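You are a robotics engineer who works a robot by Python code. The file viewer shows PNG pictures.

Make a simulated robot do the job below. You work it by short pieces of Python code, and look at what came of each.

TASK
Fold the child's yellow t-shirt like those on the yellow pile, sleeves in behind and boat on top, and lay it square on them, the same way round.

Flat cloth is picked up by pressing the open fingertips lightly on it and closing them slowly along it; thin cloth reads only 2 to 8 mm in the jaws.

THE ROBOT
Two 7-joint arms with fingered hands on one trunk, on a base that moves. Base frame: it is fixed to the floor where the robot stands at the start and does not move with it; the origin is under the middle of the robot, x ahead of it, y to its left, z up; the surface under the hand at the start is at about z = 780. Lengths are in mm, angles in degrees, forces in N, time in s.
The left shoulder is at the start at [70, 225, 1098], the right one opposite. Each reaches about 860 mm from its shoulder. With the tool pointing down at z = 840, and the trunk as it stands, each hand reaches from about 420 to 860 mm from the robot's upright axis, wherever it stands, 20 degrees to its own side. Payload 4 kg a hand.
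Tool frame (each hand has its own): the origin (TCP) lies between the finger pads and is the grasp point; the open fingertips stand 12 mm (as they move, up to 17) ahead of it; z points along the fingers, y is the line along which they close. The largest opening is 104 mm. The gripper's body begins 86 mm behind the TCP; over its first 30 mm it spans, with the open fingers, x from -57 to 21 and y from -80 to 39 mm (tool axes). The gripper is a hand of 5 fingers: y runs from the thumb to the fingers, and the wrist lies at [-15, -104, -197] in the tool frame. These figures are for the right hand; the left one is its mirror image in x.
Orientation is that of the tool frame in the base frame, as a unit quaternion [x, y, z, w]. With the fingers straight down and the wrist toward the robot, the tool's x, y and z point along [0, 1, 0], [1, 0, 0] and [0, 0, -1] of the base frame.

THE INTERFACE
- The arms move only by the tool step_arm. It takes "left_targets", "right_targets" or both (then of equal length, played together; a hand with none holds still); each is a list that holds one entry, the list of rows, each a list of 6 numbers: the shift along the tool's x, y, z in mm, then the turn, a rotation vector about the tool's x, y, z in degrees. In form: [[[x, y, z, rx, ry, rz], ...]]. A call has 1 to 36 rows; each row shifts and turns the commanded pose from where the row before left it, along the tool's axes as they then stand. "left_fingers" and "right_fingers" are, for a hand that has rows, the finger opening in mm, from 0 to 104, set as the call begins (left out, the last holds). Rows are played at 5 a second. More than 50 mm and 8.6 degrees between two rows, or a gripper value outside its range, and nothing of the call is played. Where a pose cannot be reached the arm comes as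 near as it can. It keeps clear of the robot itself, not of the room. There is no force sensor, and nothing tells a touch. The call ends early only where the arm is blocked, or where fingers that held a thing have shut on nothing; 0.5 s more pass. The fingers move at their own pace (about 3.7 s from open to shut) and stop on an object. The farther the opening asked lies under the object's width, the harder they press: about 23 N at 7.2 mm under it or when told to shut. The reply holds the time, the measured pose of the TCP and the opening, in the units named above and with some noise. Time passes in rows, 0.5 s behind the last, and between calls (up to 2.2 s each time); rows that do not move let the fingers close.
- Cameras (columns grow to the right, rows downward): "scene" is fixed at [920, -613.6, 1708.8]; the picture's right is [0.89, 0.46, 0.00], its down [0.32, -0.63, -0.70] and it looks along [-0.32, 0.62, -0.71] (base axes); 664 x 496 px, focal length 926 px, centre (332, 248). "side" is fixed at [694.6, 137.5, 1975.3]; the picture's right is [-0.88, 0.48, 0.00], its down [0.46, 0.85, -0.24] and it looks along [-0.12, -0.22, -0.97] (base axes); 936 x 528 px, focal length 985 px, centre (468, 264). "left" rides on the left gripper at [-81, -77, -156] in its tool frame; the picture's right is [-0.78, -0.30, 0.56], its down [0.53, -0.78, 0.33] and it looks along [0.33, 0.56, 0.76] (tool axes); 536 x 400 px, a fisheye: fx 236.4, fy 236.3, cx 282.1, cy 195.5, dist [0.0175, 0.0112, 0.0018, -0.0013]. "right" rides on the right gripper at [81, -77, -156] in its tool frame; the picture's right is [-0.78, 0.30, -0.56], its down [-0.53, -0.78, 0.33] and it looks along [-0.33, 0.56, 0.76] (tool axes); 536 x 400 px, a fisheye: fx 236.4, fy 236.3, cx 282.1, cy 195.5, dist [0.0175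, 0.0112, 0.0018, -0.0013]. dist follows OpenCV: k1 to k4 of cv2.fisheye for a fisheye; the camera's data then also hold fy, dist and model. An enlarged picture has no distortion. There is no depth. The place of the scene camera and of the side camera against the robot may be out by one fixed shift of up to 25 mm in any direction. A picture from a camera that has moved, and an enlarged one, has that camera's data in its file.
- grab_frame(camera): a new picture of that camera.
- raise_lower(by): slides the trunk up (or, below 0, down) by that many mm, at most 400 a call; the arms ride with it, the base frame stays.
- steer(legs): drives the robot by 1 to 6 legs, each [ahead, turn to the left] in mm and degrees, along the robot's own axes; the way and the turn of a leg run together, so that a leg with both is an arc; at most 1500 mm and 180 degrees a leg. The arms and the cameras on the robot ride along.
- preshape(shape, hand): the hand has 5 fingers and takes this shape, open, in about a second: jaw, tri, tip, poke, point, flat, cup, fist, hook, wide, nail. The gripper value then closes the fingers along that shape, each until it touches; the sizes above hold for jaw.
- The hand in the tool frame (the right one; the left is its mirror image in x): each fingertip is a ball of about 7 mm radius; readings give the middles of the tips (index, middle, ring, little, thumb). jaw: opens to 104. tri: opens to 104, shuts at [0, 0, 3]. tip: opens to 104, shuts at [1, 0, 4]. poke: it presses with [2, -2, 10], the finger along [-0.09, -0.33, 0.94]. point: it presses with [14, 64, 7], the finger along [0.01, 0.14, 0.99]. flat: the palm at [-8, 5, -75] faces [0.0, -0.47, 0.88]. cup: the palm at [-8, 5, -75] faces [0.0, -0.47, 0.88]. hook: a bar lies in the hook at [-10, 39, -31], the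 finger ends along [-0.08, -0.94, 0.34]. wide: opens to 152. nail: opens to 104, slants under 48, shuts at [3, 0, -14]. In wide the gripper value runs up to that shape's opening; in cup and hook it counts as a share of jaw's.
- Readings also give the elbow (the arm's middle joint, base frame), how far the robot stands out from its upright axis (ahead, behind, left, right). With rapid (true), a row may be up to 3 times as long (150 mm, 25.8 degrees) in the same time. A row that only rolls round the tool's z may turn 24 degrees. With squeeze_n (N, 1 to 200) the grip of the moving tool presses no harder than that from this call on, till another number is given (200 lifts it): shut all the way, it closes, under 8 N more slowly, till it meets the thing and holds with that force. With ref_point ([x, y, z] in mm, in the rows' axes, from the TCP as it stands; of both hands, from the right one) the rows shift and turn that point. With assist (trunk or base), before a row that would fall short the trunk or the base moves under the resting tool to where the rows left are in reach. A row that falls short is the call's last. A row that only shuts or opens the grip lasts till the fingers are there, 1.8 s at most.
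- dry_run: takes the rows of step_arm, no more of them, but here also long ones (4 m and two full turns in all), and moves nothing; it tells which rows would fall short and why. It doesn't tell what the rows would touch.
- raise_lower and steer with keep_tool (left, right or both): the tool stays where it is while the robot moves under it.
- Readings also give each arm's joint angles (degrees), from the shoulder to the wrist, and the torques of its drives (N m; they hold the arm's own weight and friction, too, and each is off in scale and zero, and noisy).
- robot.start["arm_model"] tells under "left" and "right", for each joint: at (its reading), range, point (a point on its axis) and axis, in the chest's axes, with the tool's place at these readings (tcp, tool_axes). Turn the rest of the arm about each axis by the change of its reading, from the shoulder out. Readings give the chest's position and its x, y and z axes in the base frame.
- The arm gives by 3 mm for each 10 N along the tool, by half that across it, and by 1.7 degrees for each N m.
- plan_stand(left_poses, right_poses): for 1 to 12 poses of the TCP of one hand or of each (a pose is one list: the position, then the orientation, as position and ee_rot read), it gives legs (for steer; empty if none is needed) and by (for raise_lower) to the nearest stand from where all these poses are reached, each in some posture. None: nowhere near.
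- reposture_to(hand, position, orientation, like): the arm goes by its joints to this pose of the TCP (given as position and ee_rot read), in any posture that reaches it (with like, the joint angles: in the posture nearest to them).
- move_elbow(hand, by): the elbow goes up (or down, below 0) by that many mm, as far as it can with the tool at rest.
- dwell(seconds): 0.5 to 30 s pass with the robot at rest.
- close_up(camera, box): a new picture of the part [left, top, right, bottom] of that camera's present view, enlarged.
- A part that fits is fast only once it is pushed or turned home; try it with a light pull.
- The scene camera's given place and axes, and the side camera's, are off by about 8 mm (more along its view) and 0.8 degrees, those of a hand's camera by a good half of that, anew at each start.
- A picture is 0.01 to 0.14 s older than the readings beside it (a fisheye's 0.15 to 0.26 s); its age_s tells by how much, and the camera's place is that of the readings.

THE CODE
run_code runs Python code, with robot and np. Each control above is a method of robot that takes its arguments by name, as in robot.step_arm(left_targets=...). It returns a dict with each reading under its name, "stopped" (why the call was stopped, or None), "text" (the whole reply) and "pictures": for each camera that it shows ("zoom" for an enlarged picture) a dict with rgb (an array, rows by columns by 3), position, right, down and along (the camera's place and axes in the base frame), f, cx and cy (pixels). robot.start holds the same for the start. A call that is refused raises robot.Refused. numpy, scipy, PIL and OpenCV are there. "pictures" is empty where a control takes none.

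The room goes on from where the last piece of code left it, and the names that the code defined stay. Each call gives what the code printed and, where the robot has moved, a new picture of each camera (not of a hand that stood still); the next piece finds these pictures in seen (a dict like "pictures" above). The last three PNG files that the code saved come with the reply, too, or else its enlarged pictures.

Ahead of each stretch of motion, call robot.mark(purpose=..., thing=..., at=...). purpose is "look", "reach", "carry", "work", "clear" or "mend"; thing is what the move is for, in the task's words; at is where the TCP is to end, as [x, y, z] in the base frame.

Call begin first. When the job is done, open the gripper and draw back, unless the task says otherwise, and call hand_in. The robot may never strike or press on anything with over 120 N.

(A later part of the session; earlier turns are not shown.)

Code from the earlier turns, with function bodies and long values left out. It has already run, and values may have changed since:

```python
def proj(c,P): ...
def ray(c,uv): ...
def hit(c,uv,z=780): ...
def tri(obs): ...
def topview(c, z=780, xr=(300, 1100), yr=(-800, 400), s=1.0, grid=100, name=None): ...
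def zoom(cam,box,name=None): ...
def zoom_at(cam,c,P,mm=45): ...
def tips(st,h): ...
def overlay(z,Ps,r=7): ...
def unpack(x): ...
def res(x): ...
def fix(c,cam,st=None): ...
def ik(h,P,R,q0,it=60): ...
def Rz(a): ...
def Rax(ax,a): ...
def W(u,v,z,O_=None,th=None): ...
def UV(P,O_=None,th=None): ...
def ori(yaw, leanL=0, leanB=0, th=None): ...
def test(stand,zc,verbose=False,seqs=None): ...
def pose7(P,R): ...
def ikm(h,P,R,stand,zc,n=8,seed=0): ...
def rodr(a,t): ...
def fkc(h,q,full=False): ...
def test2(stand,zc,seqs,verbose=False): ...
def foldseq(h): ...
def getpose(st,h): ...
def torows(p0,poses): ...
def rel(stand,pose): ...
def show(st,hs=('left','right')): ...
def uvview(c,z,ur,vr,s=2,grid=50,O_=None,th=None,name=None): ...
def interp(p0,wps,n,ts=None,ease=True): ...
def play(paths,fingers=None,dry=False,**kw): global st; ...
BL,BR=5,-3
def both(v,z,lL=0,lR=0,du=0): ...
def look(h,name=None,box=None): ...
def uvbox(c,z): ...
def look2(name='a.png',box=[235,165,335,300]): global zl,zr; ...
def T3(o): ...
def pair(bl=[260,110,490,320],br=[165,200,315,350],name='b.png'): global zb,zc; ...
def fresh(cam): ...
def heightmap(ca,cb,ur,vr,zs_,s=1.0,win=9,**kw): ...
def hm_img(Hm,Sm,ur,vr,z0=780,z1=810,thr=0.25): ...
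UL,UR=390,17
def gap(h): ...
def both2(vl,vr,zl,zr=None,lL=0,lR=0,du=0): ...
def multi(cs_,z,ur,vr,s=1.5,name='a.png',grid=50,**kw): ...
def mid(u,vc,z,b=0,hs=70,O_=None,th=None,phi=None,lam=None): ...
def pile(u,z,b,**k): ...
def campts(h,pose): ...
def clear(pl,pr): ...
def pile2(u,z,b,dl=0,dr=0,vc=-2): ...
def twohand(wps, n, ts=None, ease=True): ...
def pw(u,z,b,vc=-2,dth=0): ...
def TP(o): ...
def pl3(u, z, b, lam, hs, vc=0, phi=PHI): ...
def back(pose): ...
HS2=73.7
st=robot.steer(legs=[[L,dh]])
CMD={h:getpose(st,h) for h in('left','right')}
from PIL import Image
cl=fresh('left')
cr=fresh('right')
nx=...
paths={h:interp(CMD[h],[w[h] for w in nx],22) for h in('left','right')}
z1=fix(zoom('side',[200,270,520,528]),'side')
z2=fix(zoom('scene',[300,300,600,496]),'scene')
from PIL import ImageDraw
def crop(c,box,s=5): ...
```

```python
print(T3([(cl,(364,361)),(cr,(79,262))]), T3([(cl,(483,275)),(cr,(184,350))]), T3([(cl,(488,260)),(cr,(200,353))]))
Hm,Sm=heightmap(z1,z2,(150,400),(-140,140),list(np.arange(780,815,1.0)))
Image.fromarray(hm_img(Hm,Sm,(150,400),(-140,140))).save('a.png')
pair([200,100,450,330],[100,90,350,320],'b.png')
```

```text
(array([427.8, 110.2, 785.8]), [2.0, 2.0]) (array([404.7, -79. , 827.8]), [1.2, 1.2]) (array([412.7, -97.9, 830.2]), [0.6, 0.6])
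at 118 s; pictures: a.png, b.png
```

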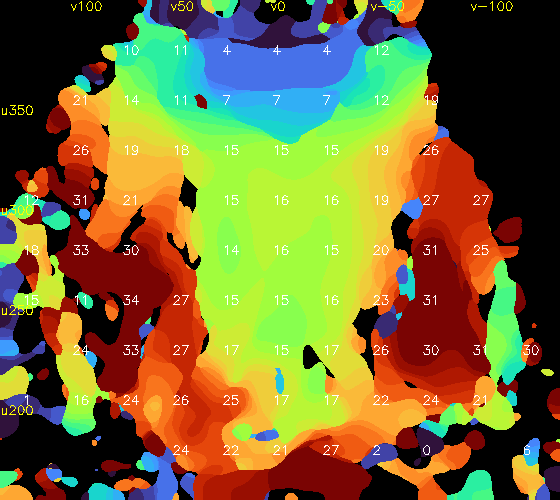

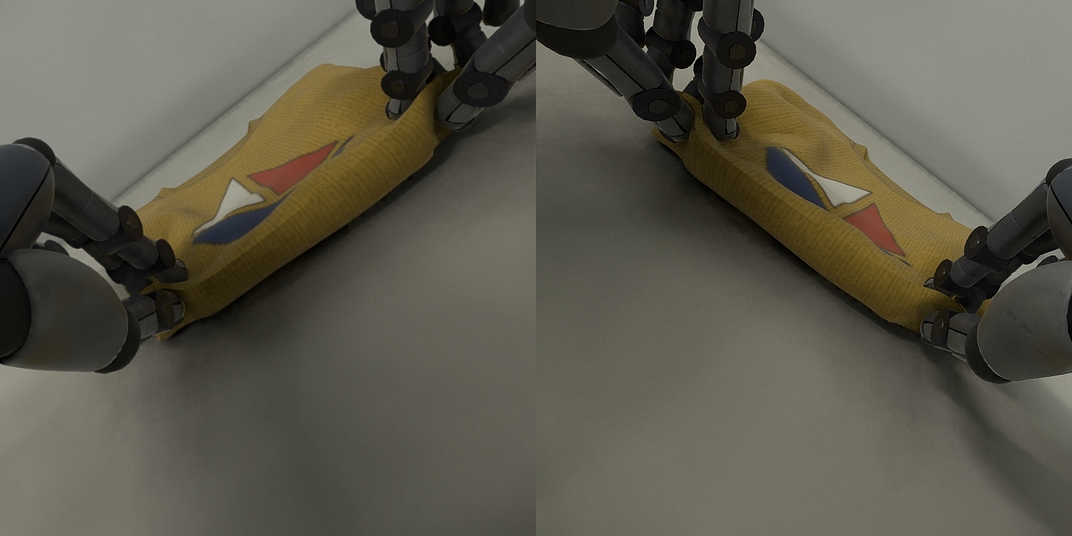

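```python
def seqs(ws): return {h:[w[h] for w in ws] for h in('left','right')}
stand=(100,-19,6.9)
for phi,lam in[(0,0),(0,8),(5,5),(11,10)]:
    k=dict(hs=114,phi=phi,lam=lam)
    ws=[mid(335,0,835,0,**k),mid(335,0,795,0,**k),mid(340,0,950,15,**k),mid(380,0,1100,35,**k),mid(450,0,1215,50,**k),mid(450,0,1170,50,**k),mid(330,0,1130,45,**k),mid(200,0,1000,35,**k),mid(110,0,880,30,**k),mid(60,0,806,25,**k)]
    print(phi,lam,test2(stand,1095,seqs(ws)))
print(robot.start['arm_model']['left'])
```

```text
0 0 {'left': [34, 33, 39, 38, 30, 31, 37, 18, 9, 12], 'right': [49, 53, 47, 52, 50, 51, 41, 13, 1, -8]}
0 8 {'left': [38, 37, 42, 41, 32, 34, 44, 21, 10, 10], 'right': [53, 57, 53, 58, 51, 53, 41, 13, 2, 1]}
5 5 {'left': [37, 37, 42, 41, 32, 34, 45, 21, 10, 10], 'right': [54, 57, 53, 58, 51, 53, 41, 13, 2, 1]}
11 10 {'left': [40, 39, 45, 43, 34, 36, 47, 20, 9, 8], 'right': [58, 58, 58, 60, 52, 54, 43, 15, 4, 3]}
{'at': [90.87, 52.91, -60.81, 115.35, 70.63, -97.93, 55.64], 'range': [[-66.0, 170.0], [-23.0, 147.0], [-147.0, 147.0], [2.0, 144.0], [-164.0, 164.0], [-115.0, 115.0], [-172.0, 172.0]], 'point': [[69.8, 155.0, 0.1], [69.8, 225.0, 0.1], [129.5, 303.9, 1.0], [282.6, 477.7, 13.1], [335.5, 406.5, 61.8], [412.3, 234.2, 155.9], [445.4, 234.2, 112.0]], 'axis': [[0.0, -1.0, 0.0], [-0.0153, 0.0, 0.9999], [-0.603, -0.7977, -0.0092], [0.4024, -0.2941, -0.8669], [-0.3642, 0.8174, -0.4464], [-0.6589, -0.5649, -0.4967], [-0.6016, -0.0006, 0.7988]], 'slides': [False, False, False, False, False, False, False], 'tcp': [516.7, 219.3, -41.4], 'tool_axes': [[-0.0009, 1.0, 0.0001], [1.0, 0.0009, -0.0002], [-0.0002, 0.0001, -1.0]]}
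at 118 s; pictures: none, as the robot has not moved
```

```python
k=dict(hs=114,phi=8,lam=8)
for zc_ in(1095,1150,1200):
  for bn in(0,12,25):
    ws=[mid(335,0,795,0,**k),mid(450,0,1215,50,**k),mid(330,0,1130,40,**k),mid(200,0,1000,bn+5,**k),mid(110,0,880,bn,**k),mid(60,0,806,bn,**k),mid(440,0,795,0,**k),mid(470,0,806,25,**k)]
    print(zc_,bn,test2(stand,zc_,seqs(ws)))
test2(stand,1095,seqs([mid(60,0,806,0,**k),mid(60,0,806,25,**k)]),True)
```

```text
1095 0 {'left': [38, 34, 47, 33, 21, 14, -27, 22], 'right': [58, 52, 45, 32, 15, 8, -8, 36]}
1095 12 {'left': [38, 34, 47, 29, 14, 10, -27, 22], 'right': [58, 52, 45, 24, 8, 4, -8, 36]}
1095 25 {'left': [38, 34, 47, 22, 10, 9, -27, 22], 'right': [58, 52, 45, 16, 3, 2, -8, 36]}
1150 0 {'left': [36, 35, 47, 35, 22, 19, -41, -9], 'right': [56, 54, 42, 30, 17, 13, -24, 22]}
1150 12 {'left': [36, 35, 47, 28, 17, 16, -41, -9], 'right': [56, 54, 42, 23, 11, 10, -24, 22]}
1150 25 {'left': [36, 35, 47, 22, 14, 16, -41, -9], 'right': [56, 54, 42, 17, 8, 10, -24, 22]}
1200 0 {'left': [34, 36, 46, 36, 25, 24, -59, -104], 'right': [53, 55, 41, 30, 20, 19, -42, -14]}
1200 12 {'left': [34, 36, 46, 29, 21, 22, -59, -104], 'right': [53, 55, 41, 23, 15, 16, -42, -14]}
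1200 25 {'left': [34, 36, 46, 24, 20, 23, -59, -104], 'right': [53, 55, 41, 18, 14, 18, -42, -14]}
left [522.4  60.5 806. ] [ 63.  34. -84. 130.  30. -86.  86.] 0.0 elbow [374.2 410.8 967.5]
left [522.4  60.5 806. ] [ 40.  33. -81. 135. -15. -88.  78.] 0.0 elbow [309.4 398.9 878.9]
right [ 550.1 -165.8  806. ] [ 49.  69. -68. 136.  38. -63.  67.] 0.0 elbow [ 338.  -521.2 1013.1]
right [ 550.1 -165.8  806. ] [ 30.  73. -68. 142. -13. -56.  87.] 0.0 elbow [ 296.3 -534.   998.8]
at 118 s; pictures: none, as the robot has not moved
```

```python
KS=dict(hs=114,phi=8,lam=8)
robot.mark(purpose='mend',thing="child's yellow t-shirt",at=[float(x) for x in mid(335,0,845,0,**KS)['right'][0]])
w=[mid(163,0,808,35,hs=HS2),mid(156,0,822,33,hs=75),mid(168,0,865,24,hs=84),mid(275,0,872,8,hs=108,phi=8,lam=8),mid(335,0,845,0,**KS)]
paths={h:[CMD[h]]*3+interp(CMD[h],[x[h] for x in w],17,ts=[0,1.2,3,6.5,12.5,17]) for h in('left','right')}
play(paths,48)
z1=fix(zoom('side',[200,270,520,528]),'side'); z2=fix(zoom('scene',[300,300,600,496]),'scene')
pair([190,110,390,310],[175,110,375,310],'b.png')
```

```text
t 123.4 stopped None chest [100.2, -19.1, 1096.0]
left uvz [334.8 113.8 845.4] err [-0.2 -0.2  0.4] rot [-0.2 -0.3 -0.1] w 48.9 elbow [441.0, 326.0, 1013.0] 
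   tips z [836.1 833.7 836.  844.9 834.6] tq [25.35, 0.51, 5.85, 1.61, -0.67, 0.51, 0.01]
right uvz [ 335.7 -114.9  843.8] err [ 0.7 -0.9 -1.2] rot [-0.  0.  0.] w 48.5 elbow [481.0, -387.0, 1025.0] 
   tips z [834.6 831.8 833.3 844.  833.5] tq [17.57, 1.53, 9.1, 1.03, -0.16, 0.96, 0.21]
["left joints allow a turn about the tool's z of: [70.0, -70.0]", "right joints allow a turn about the tool's z of: [100.0, -70.0]"]
at 123 s; pictures: scene, right, left, side, b.png
```

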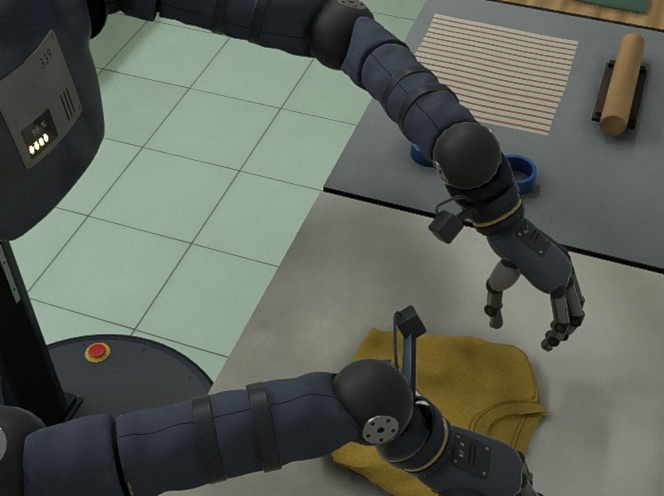

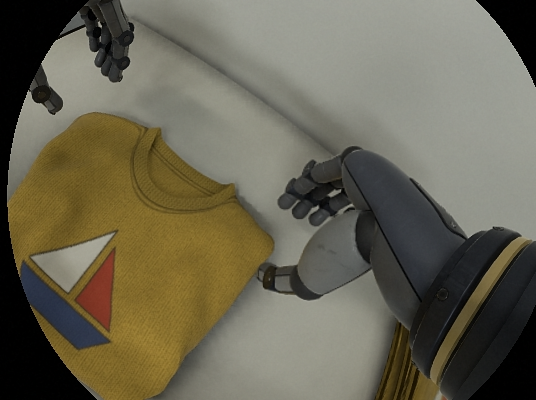

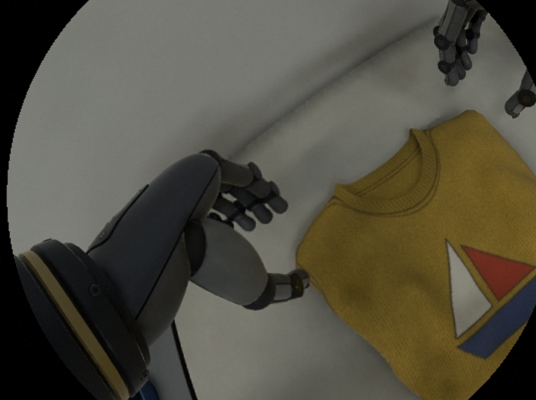

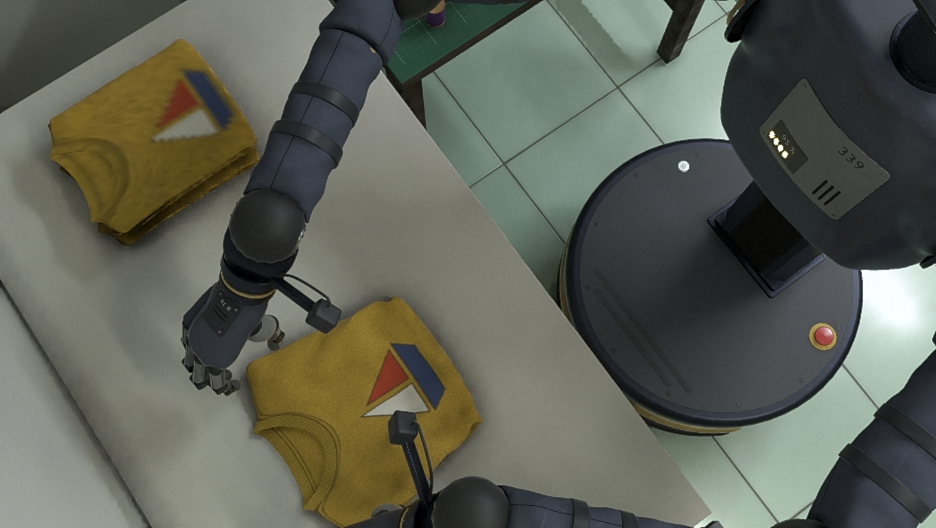

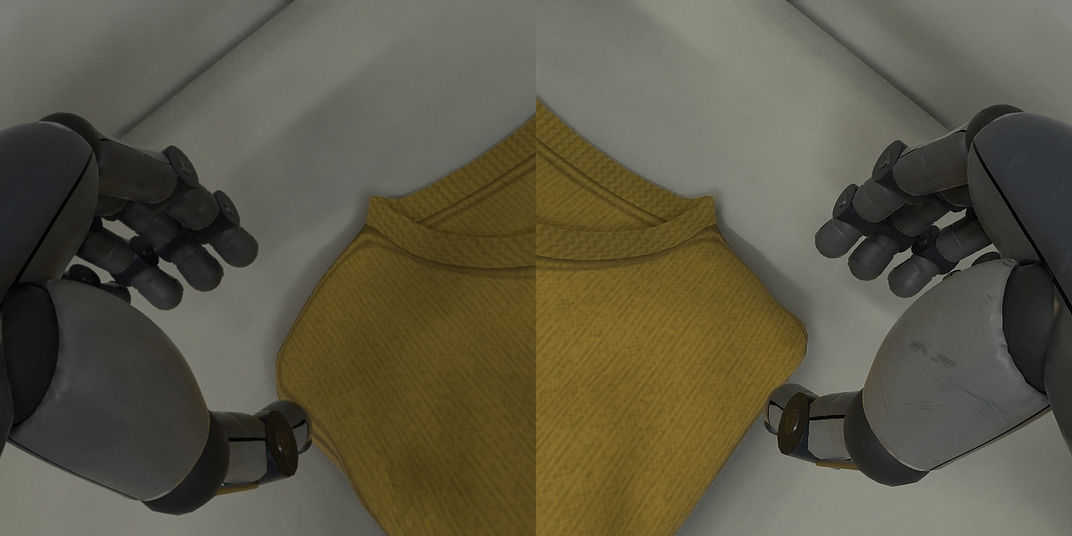

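```python
cl=fresh('left'); cr=fresh('right')
multi([cl,cr,z1],803,(130,410),(-160,160),s=1.7,name='a.png',grid=50)
for h in('left','right'): print(h,[UV(t).round() for t in tips(st,h)])
Hm,Sm=heightmap(cl,cr,(150,400),(-140,140),list(np.arange(780,820,1.0)))
Image.fromarray(hm_img(Hm,Sm,(150,400),(-140,140),z1=815)).save('c.png')
```

```text
left [array([365., 103., 843.]), array([367., 120., 841.]), array([369., 136., 843.]), array([374., 153., 852.]), array([303., 118., 842.])]
right [array([ 366., -105.,  842.]), array([ 368., -121.,  839.]), array([ 371., -137.,  840.]), array([ 375., -153.,  851.]), array([ 304., -118.,  840.])]
at 123 s; pictures: a.png, c.png
```

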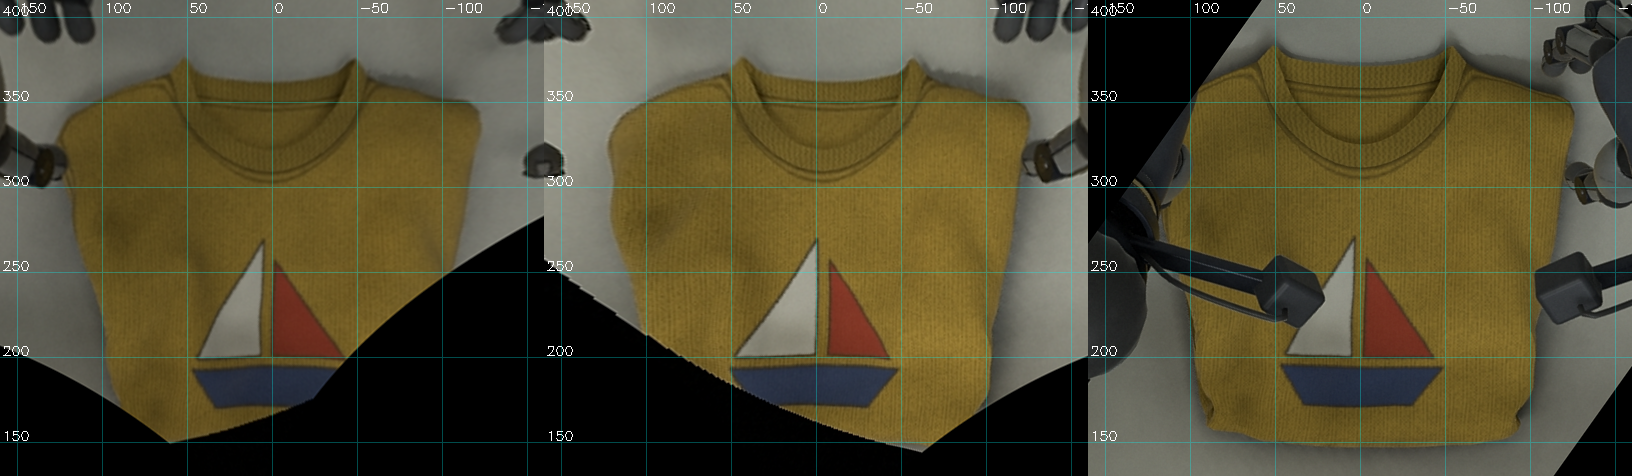

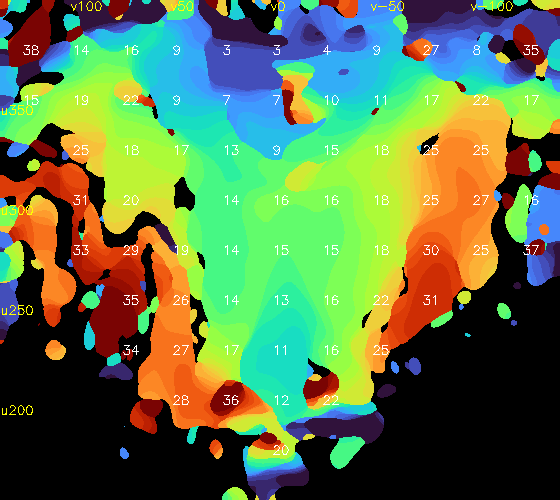

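```python
KS=dict(hs=109.5,phi=8,lam=8)
g=mid(338,1,795,0,**KS)
robot.mark(purpose='mend',thing="child's yellow t-shirt",at=[float(x) for x in g['right'][0]])
w=[mid(338,1,820,0,**KS),g]
play({h:interp(CMD[h],[x[h] for x in w],6) for h in('left','right')})
pair([200,130,360,290],[205,130,365,290],'a.png')
play({h:[CMD[h]]*10 for h in('left','right')},0)
print(gap('left'),gap('right'))
pair([200,130,360,290],[205,130,365,290],'b.png')
```

```text
t 125.0 stopped None chest [99.6, -19.2, 1096.1]
left uvz [338.  110.3 795.8] err [-0.  -0.2  0.8] rot [-0.3 -0.2 -0.2] w 48.7 elbow [437.0, 315.0, 990.0] 
   tips z [786.6 784.2 786.5 795.4 784.9] tq [24.56, -0.23, 5.17, 1.39, -0.38, 0.37, -0.08]
right uvz [ 338.1 -109.   795.5] err [ 0.1 -0.5  0.5] rot [-0.1 -0.1  0.1] w 48.5 elbow [480.0, -377.0, 1003.0] 
   tips z [786.3 783.5 785.  795.8 785.1] tq [15.69, 1.71, 7.57, 1.38, -0.09, 0.8, 0.23]
["left joints allow a turn about the tool's z of: [60.0, -70.0]", "right joints allow a turn about the tool's z of: [100.0, -60.0]"]
t 129.7 stopped None chest [99.5, -19.2, 1096.0]
left uvz [337.9 110.8 796.5] err [-0.1  0.3  1.5] rot [-0.3 -0.2 -0.2] w 0.0 elbow [437.0, 315.0, 990.0] 
   tips z [785.6 782.8 785.4 795.2 785. ] tq [23.72, -0.22, 4.87, 1.53, -0.28, 0.42, -0.02]
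right uvz [ 337.6 -109.2  795.3] err [-0.4 -0.7  0.3] rot [-0.   0.   0.1] w 0.0 elbow [480.0, -377.0, 1003.0] 
   tips z [784.2 782.  784.6 794.6 785.3] tq [16.04, 2.5, 7.72, 1.29, -0.2, 0.88, 0.25]
["left joints allow a turn about the tool's z of: [60.0, -70.0]", "right joints allow a turn about the tool's z of: [100.0, -60.0]"]
[13.5 14.5] [18.  19.7]
at 130 s; pictures: scene, right, left, side, a.png, b.png
```

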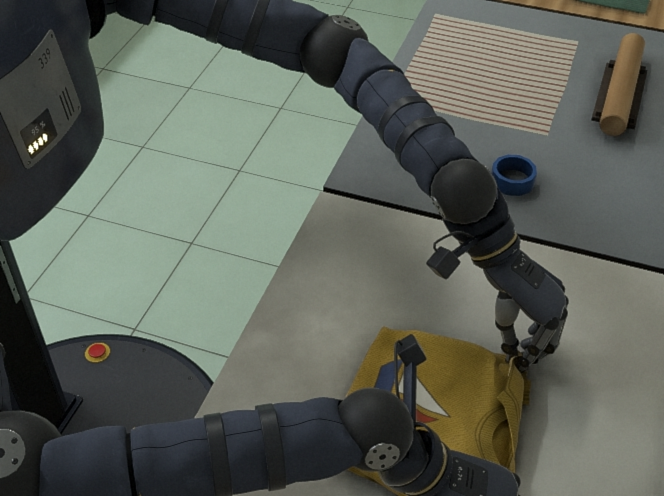

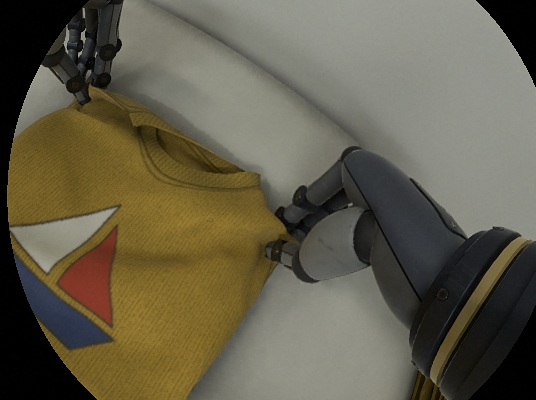

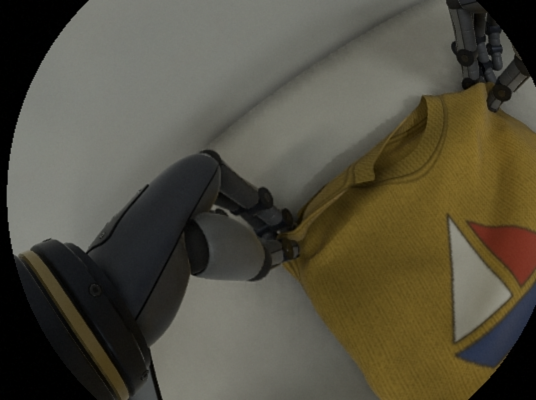

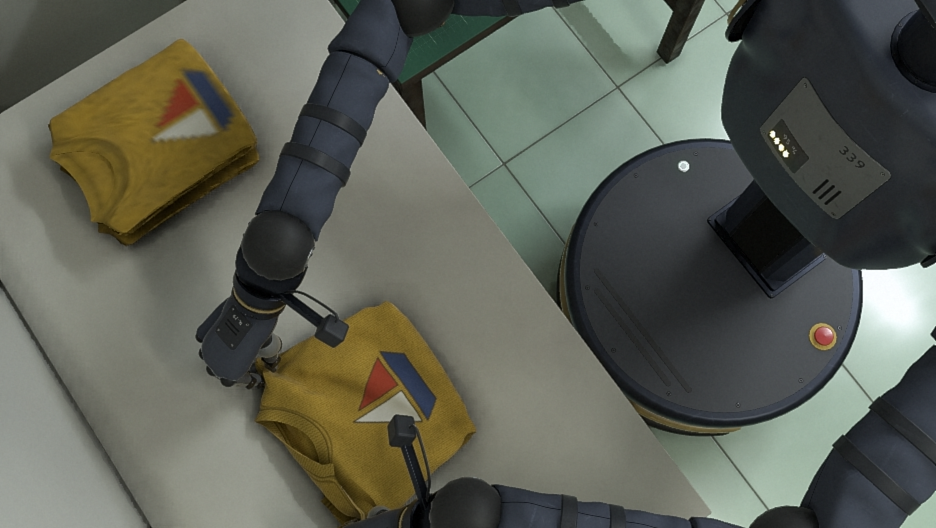

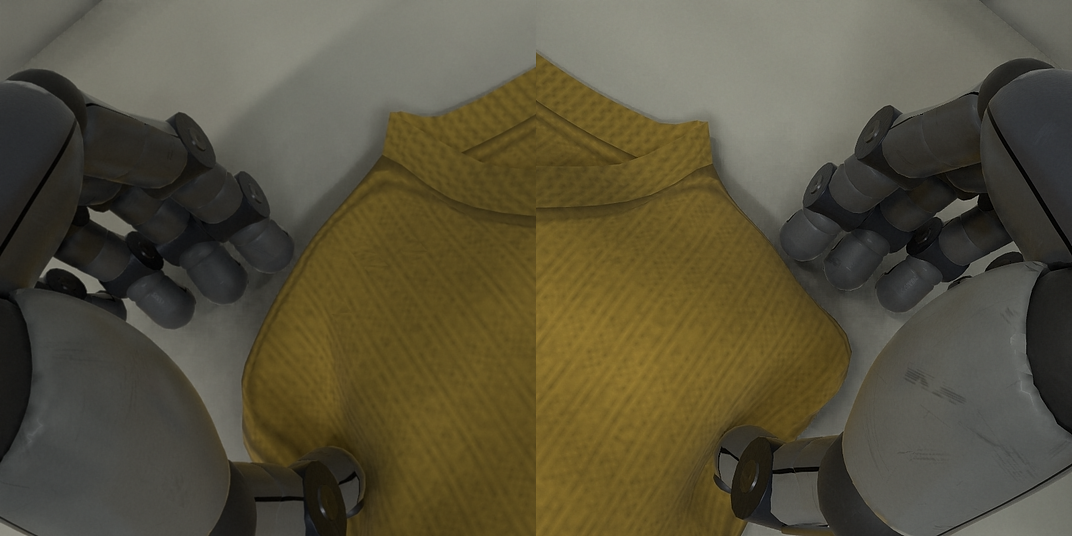

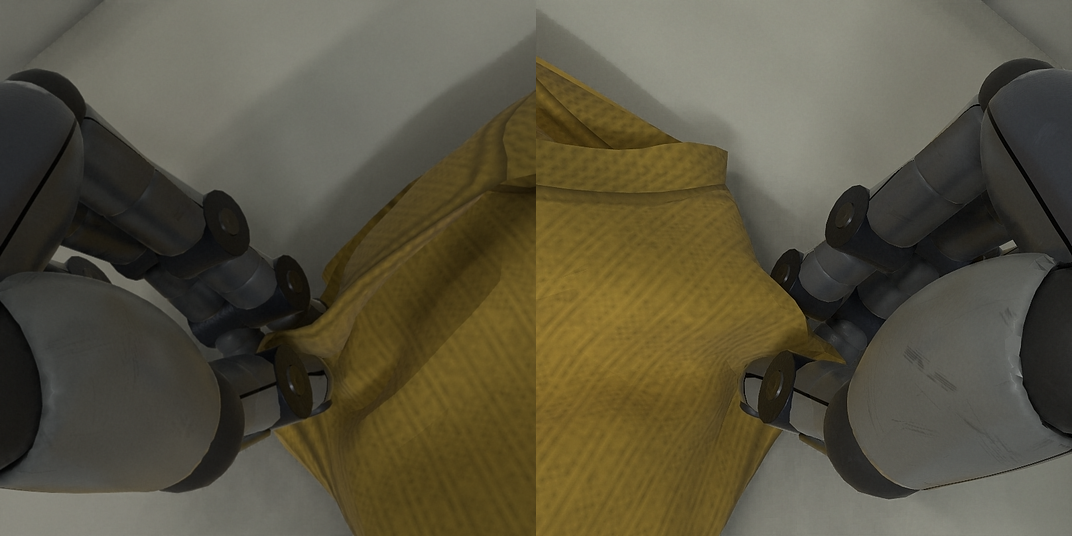

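```python
w=[mid(333,1,830,3,**KS),mid(320,1,900,10,**KS),mid(320,1,960,17,**KS)]
robot.mark(purpose='mend',thing="child's yellow t-shirt",at=[float(x) for x in w[-1]['right'][0]])
play({h:interp(CMD[h],[x[h] for x in w],10) for h in('left','right')})
print(gap('left'),gap('right'))
z2=fix(zoom('scene',[330,200,630,496],'a.png'),'scene')
pair([200,130,420,350],[145,130,365,350],'b.png')
```

```text
t 132.0 stopped None chest [100.2, -19.2, 1095.0]
left uvz [320.  110.4 960.8] err [ 0.  -0.1  0.8] rot [-0.   0.1  0.2] w 0.0 elbow [432.0, 362.0, 1045.0] 
   tips z [950.9 948.7 951.  961.3 947.4] tq [24.44, 0.58, 6.79, 0.57, -0.9, 0.5, -0.06]
right uvz [ 320.6 -109.7  959.2] err [ 0.6 -1.2 -0.8] rot [-0.1  0.1 -0. ] w 0.0 elbow [459.0, -431.0, 1052.0] 
   tips z [949.  947.4 949.3 960.4 945.8] tq [15.33, 1.25, 9.38, 0.39, -0.42, 1.12, 0.16]
["left joints allow a turn about the tool's z of: [110.0, -110.0]", "right joints allow a turn about the tool's z of: [150.0, -110.0]"]
[13.5 14.5] [16.9 19.1]
at 132 s; pictures: scene, right, left, side, a.png, b.png
```

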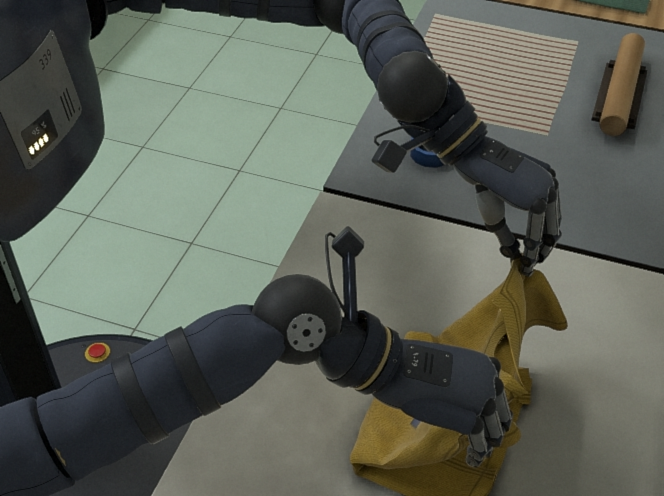

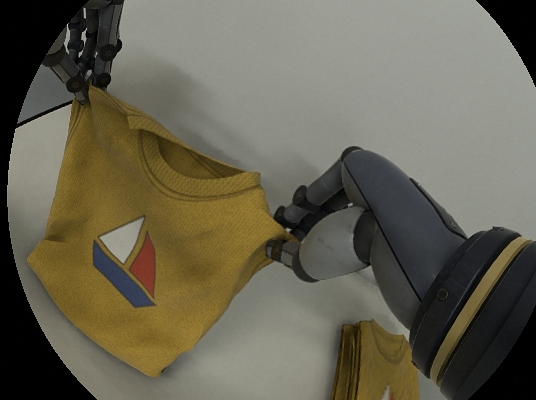

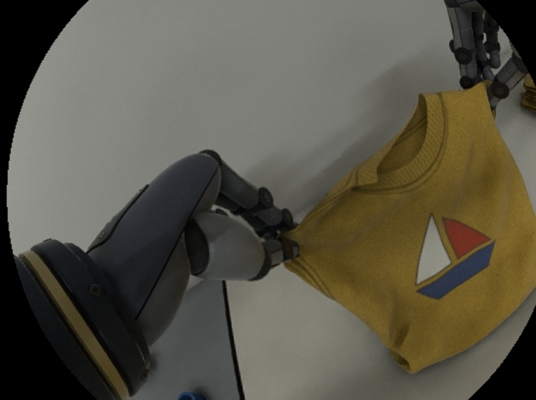

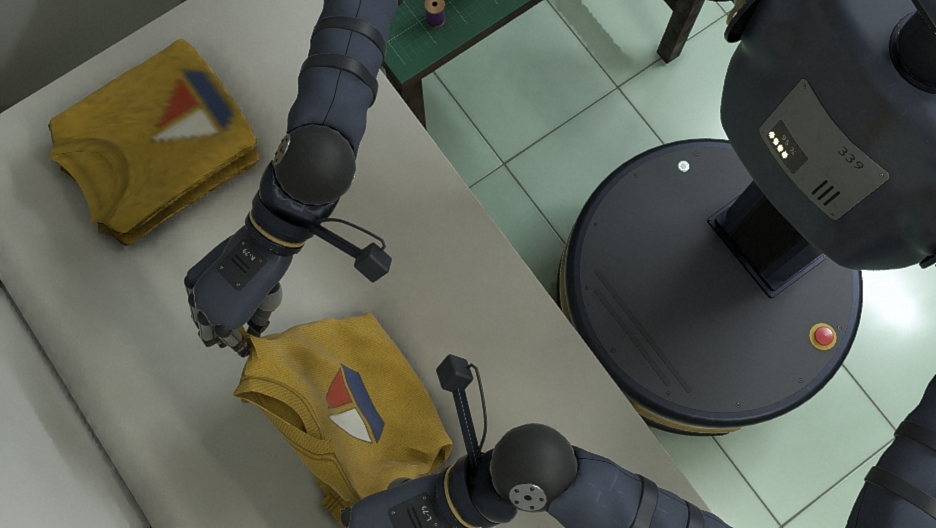

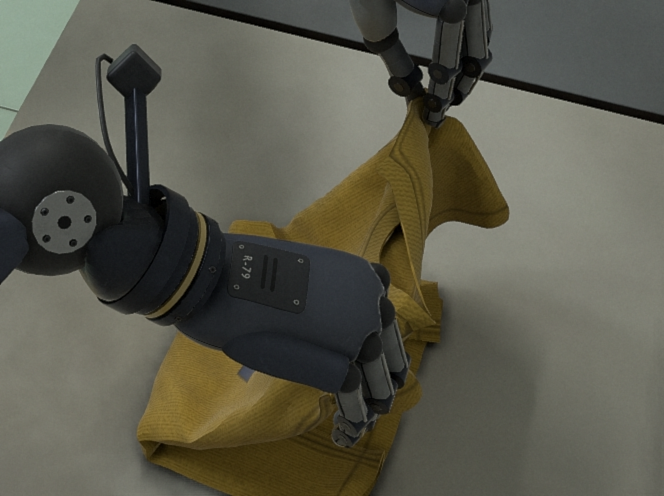

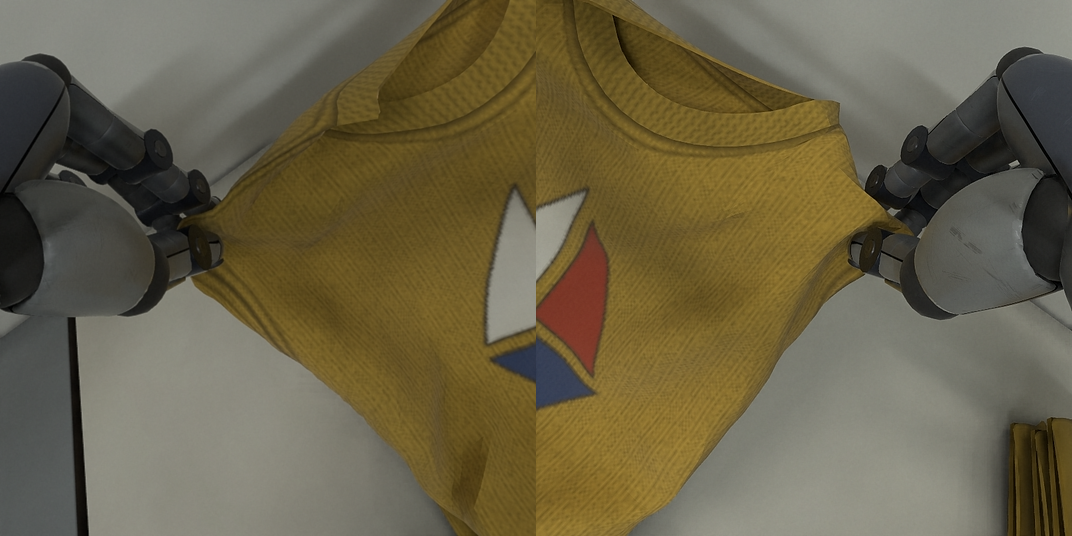

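```python
z2=fix(zoom('scene',[420,230,620,400],'a.png'),'scene')
z3=fix(zoom('scene',[340,360,560,496],'b.png'),'scene')
z1=fix(zoom('side',[200,290,500,528],'c.png'),'side')
```

```text
at 133 s; pictures: a.png, b.png, c.png
```

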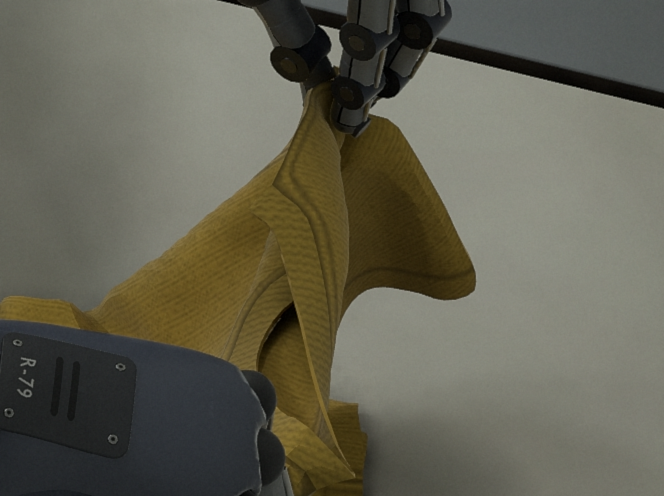

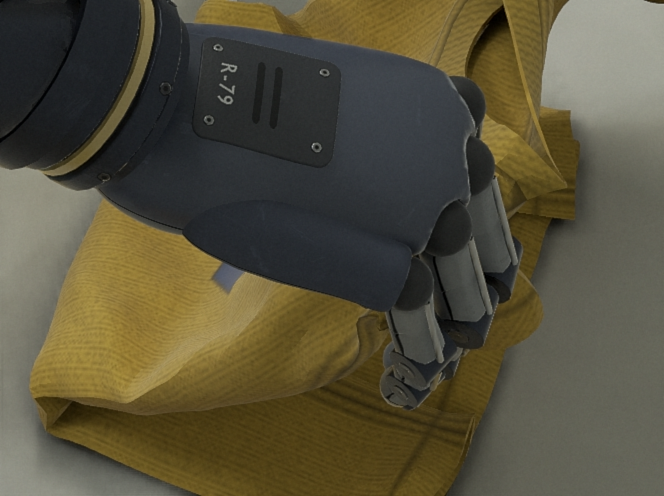

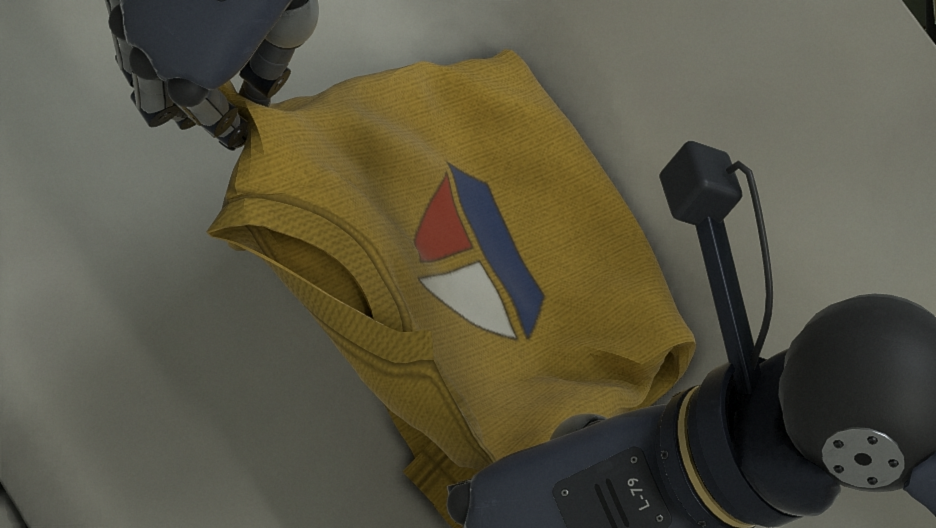

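```python
K2=dict(hs=108.5,phi=2,lam=8)
w=[mid(335,1,1060,28,hs=109,phi=6,lam=8),mid(385,1,1160,40,**K2),mid(425,1,1215,45,**K2)]
robot.mark(purpose='mend',thing="child's yellow t-shirt",at=[float(x) for x in w[-1]['right'][0]])
p={h:interp(CMD[h],[x[h] for x in w],14) for h in('left','right')}
play(p)
print(gap('left'),gap('right'))
pair([200,130,480,400],[85,130,365,400],'b.png')
```

```text
t 136.7 stopped None chest [100.4, -19.3, 1096.1]
left uvz [ 424.5  108.7 1215.7] err [-0.5 -0.8  0.7] rot [-0.2 -0.1 -0. ] w 0.0 elbow [457.0, 301.0, 1144.0] 
   tips z [1208.8 1206.4 1206.2 1213.8 1200.5] tq [26.76, 0.89, 5.66, 0.75, -1.15, 0.71, 0.01]
right uvz [ 425.1 -108.4 1214.1] err [ 0.1 -0.9 -0.9] rot [-0.2 -0.3  0. ] w 0.0 elbow [501.0, -361.0, 1126.0] 
   tips z [1206.4 1204.5 1204.2 1213.9 1196.8] tq [17.44, 0.77, 8.05, 0.92, -0.61, 1.35, 0.31]
["left joints allow a turn about the tool's z of: [70.0, -60.0]", "right joints allow a turn about the tool's z of: [90.0, -70.0]"]
[13.5 14.5] [16.4 18.4]
at 137 s; pictures: scene, right, left, side, b.png
```

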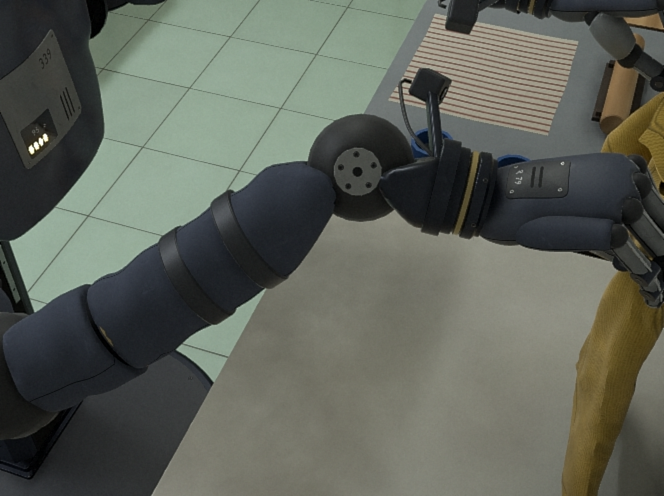

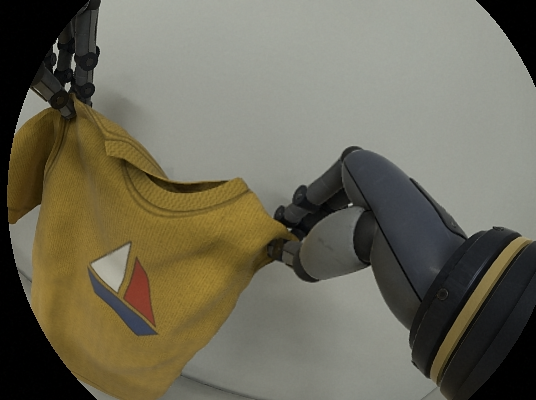

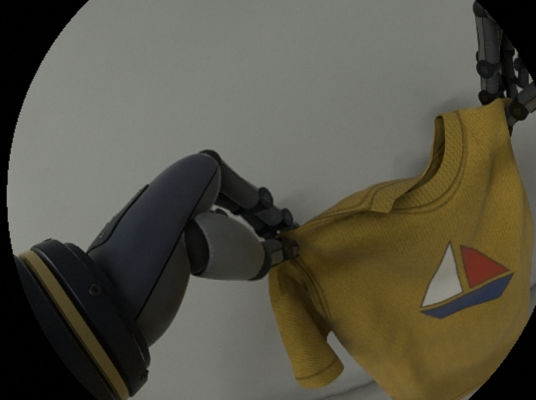

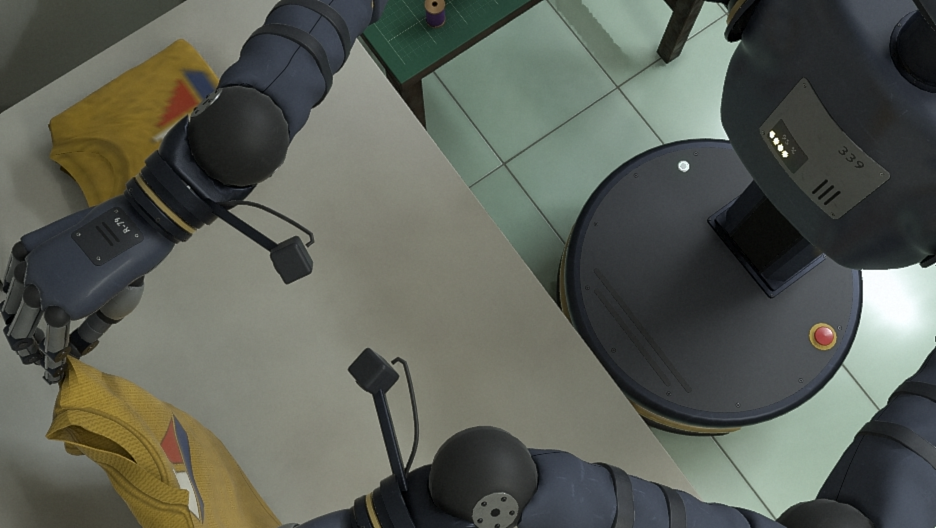

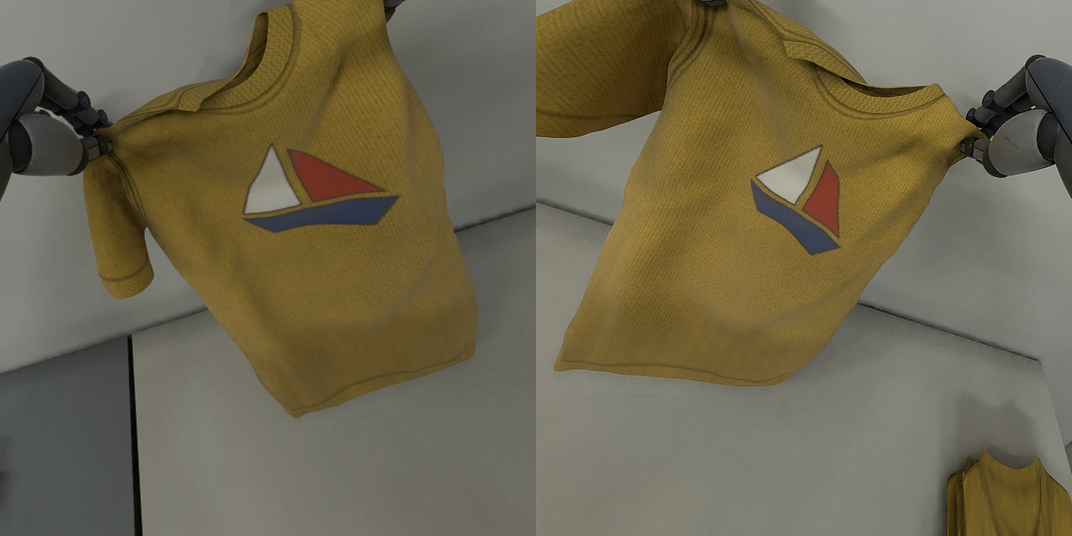

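```python
zb=fix(zoom('left',[340,280,535,399]),'left',st); zc=fix(zoom('right',[30,270,230,399]),'right',st)
Image.fromarray(np.hstack([zb['rgb'],zc['rgb']])).save('a.png'); print(zb['rgb'].shape,zc['rgb'].shape)
z1=fix(zoom('side',[120,380,400,528],'c.png'),'side')
z2=fix(zoom('scene',[500,200,664,496],'b.png'),'scene')
```

```text
(536, 536, 3) (536, 536, 3)
at 139 s; pictures: a.png, c.png, b.png
```

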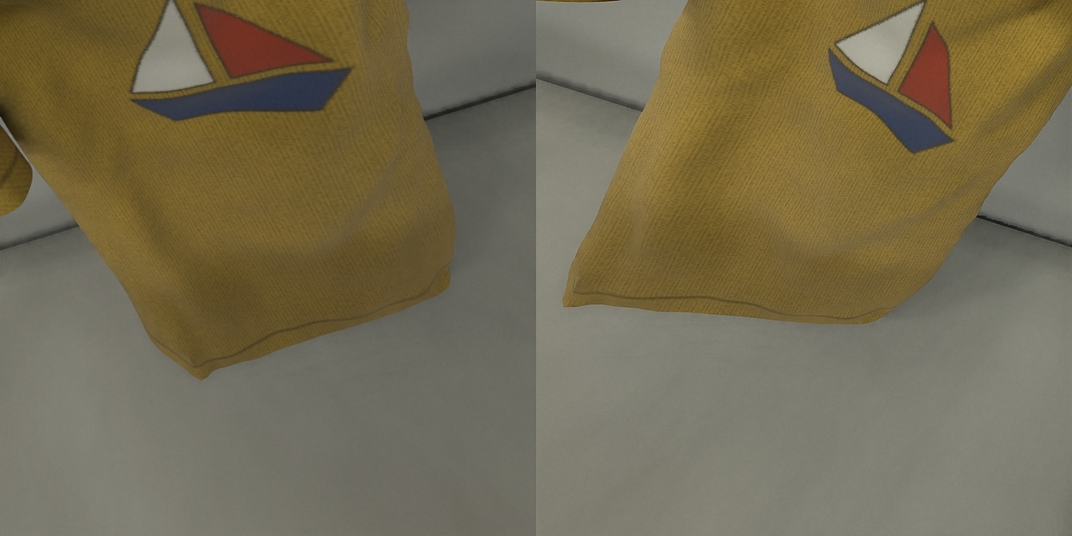

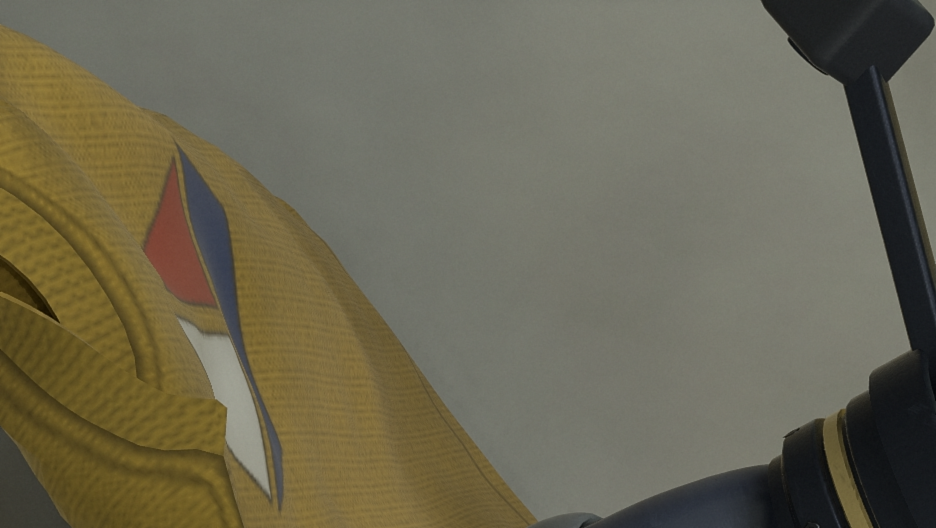

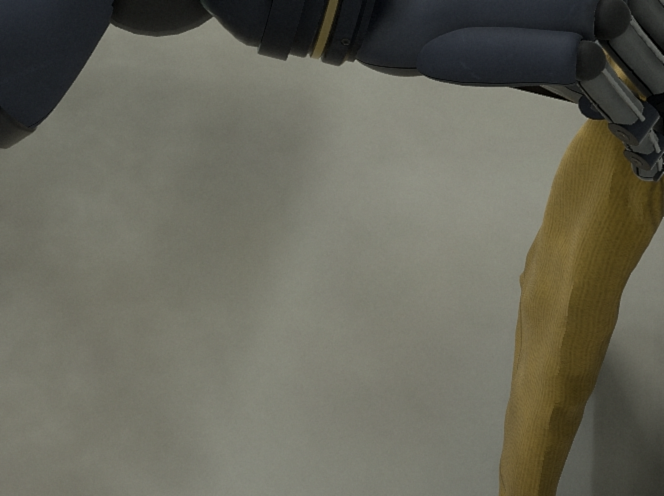

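```python
print('hem L',T3([(zb,(202,378)),(zc,(565-536,305))]))
print('hem R',T3([(zb,(448,290)),(zc,(878-536,322))]))
print('hull BL',T3([(zb,(176,120)),(zc,(840-536,90))]),'hull BR',T3([(zb,(322,109)),(zc,(914-536,153))]))
# project hem stitch line of the left picture onto planes and compare with the right picture
def proj(c,P):
    d=np.asarray(P)-c['position']; return np.array([c['cx']+c['f']*d@c['right']/(d@c['along']), c['cy']+c['f']*d@c['down']/(d@c['along'])])
for z in(790,800,810,820):
    print(z,[UV(hit(zb,p,z))[:2].round().tolist() for p in[(148,338),(202,378),(260,355),(330,330),(400,306),(448,290)]],[UV(hit(zc,(p[0]-536,p[1]),z))[:2].round().tolist() for p in[(565,305),(650,307),(750,316),(820,323),(878,322),(910,298)]])
```

```text
hem L (array([404. ,  99.9, 828.7]), [0.0, 0.0])
hem R (array([433.7, -91.8, 797.2]), [1.4, 1.4])
hull BL (array([ 422.5,   19.9, 1048.4]), [0.7, 0.7]) hull BR (array([ 400.7,  -43. , 1051.6]), [0.4, 0.4])
790 [[441.0, 134.0], [417.0, 104.0], [422.0, 53.0], [428.0, -5.0], [432.0, -59.0], [435.0, -94.0]] [[417.0, 113.0], [423.0, 69.0], [428.0, 5.0], [431.0, -47.0], [438.0, -93.0], [456.0, -110.0]]
800 [[437.0, 132.0], [413.0, 103.0], [419.0, 53.0], [424.0, -4.0], [429.0, -57.0], [431.0, -91.0]] [[414.0, 110.0], [419.0, 67.0], [424.0, 4.0], [427.0, -47.0], [434.0, -92.0], [452.0, -109.0]]
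810 [[434.0, 130.0], [410.0, 102.0], [415.0, 53.0], [421.0, -3.0], [425.0, -54.0], [428.0, -88.0]] [[410.0, 106.0], [416.0, 64.0], [420.0, 2.0], [424.0, -47.0], [430.0, -91.0], [448.0, -108.0]]
820 [[430.0, 129.0], [407.0, 101.0], [412.0, 53.0], [417.0, -1.0], [421.0, -52.0], [424.0, -85.0]] [[407.0, 103.0], [412.0, 62.0], [417.0, 1.0], [420.0, -48.0], [426.0, -90.0], [443.0, -107.0]]
at 139 s; pictures: none, as the robot has not moved
```

```python
w=[mid(476,1,1212,50,**K2),mid(440,1,1172,47,**K2),mid(340,1,1110,38,**K2),mid(230,1,1005,24,**K2),mid(132,1,890,14,**K2),mid(68,1,806,12,**K2)]
p={h:interp(CMD[h],[w[0][h]],4)+interp(w[0][h],[x[h] for x in w[1:]],26) for h in('left','right')}
r=play(p,dry=True); print(UL,UR,BL,BR)
```

```text
every row is in reach
left fingertips at the last pose, as now bent (base frame): [[537.0, 48.0, 804.0], [534.0, 65.0, 801.0], [528.0, 83.0, 803.0], [526.0, 99.0, 813.0], [525.0, 54.0, 801.0]]
right fingertips at the last pose, as now bent (base frame): [[561.0, -151.0, 802.0], [563.0, -169.0, 799.0], [562.0, -186.0, 801.0], [565.0, -202.0, 811.0], [548.0, -160.0, 800.0]]
390 17 5 -3
at 139 s; pictures: scene, side
```

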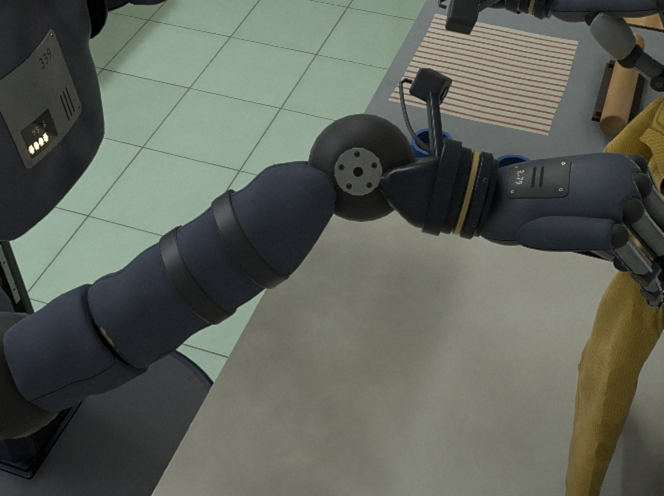

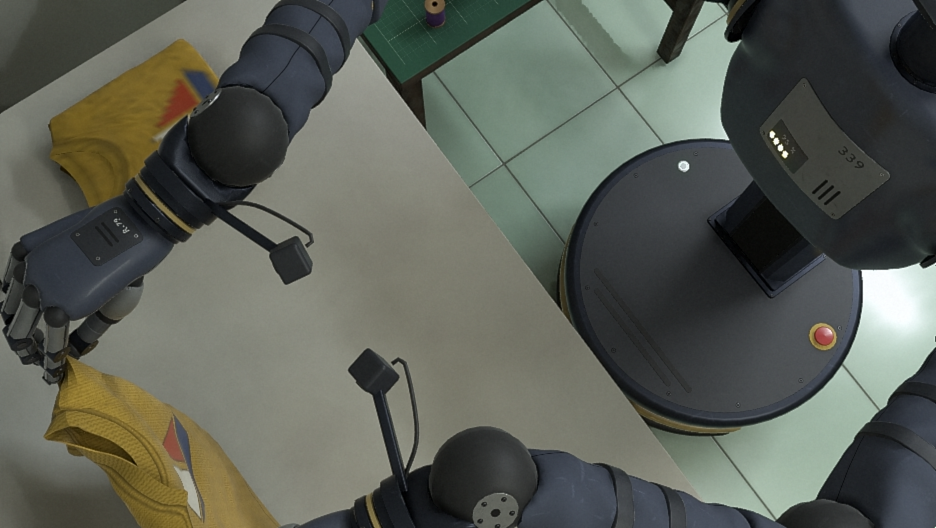

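```python
robot.mark(purpose='mend',thing="child's yellow t-shirt",at=[float(x) for x in w[-1]['right'][0]])
play({h:p[h][:19] for h in p}); prest={h:p[h][19:] for h in p}
print(gap('left'),gap('right'))
z2=fix(zoom('scene',[380,230,664,496],'a.png'),'scene')
```

```text
t 144.0 stopped None chest [100.3, -19.2, 1094.0]
left uvz [218.8 108.7 994.3] err [-0.4 -0.8  0.9] rot [-0.1  0.2 -0.1] w 0.0 elbow [420.0, 382.0, 1038.0] 
   tips z [985.2 982.5 983.9 993.4 980.5] tq [21.47, -0.1, 6.51, 0.28, -1.26, 0.31, -0.04]
right uvz [ 219.4 -108.3  992.8] err [ 0.3 -0.8 -0.6] rot [-0.3 -0.   0.1] w 0.0 elbow [415.0, -479.0, 1050.0] 
   tips z [983.2 981.1 982.2 992.8 978.4] tq [11.51, 2.68, 8.82, 0.14, -0.88, 0.9, 0.27]
["left joints allow a turn about the tool's z of: [230.0, -100.0]", "right joints allow a turn about the tool's z of: [110.0, -220.0]"]
[13.5 14.5] [16.4 18.4]
at 144 s; pictures: scene, right, left, side, a.png
```

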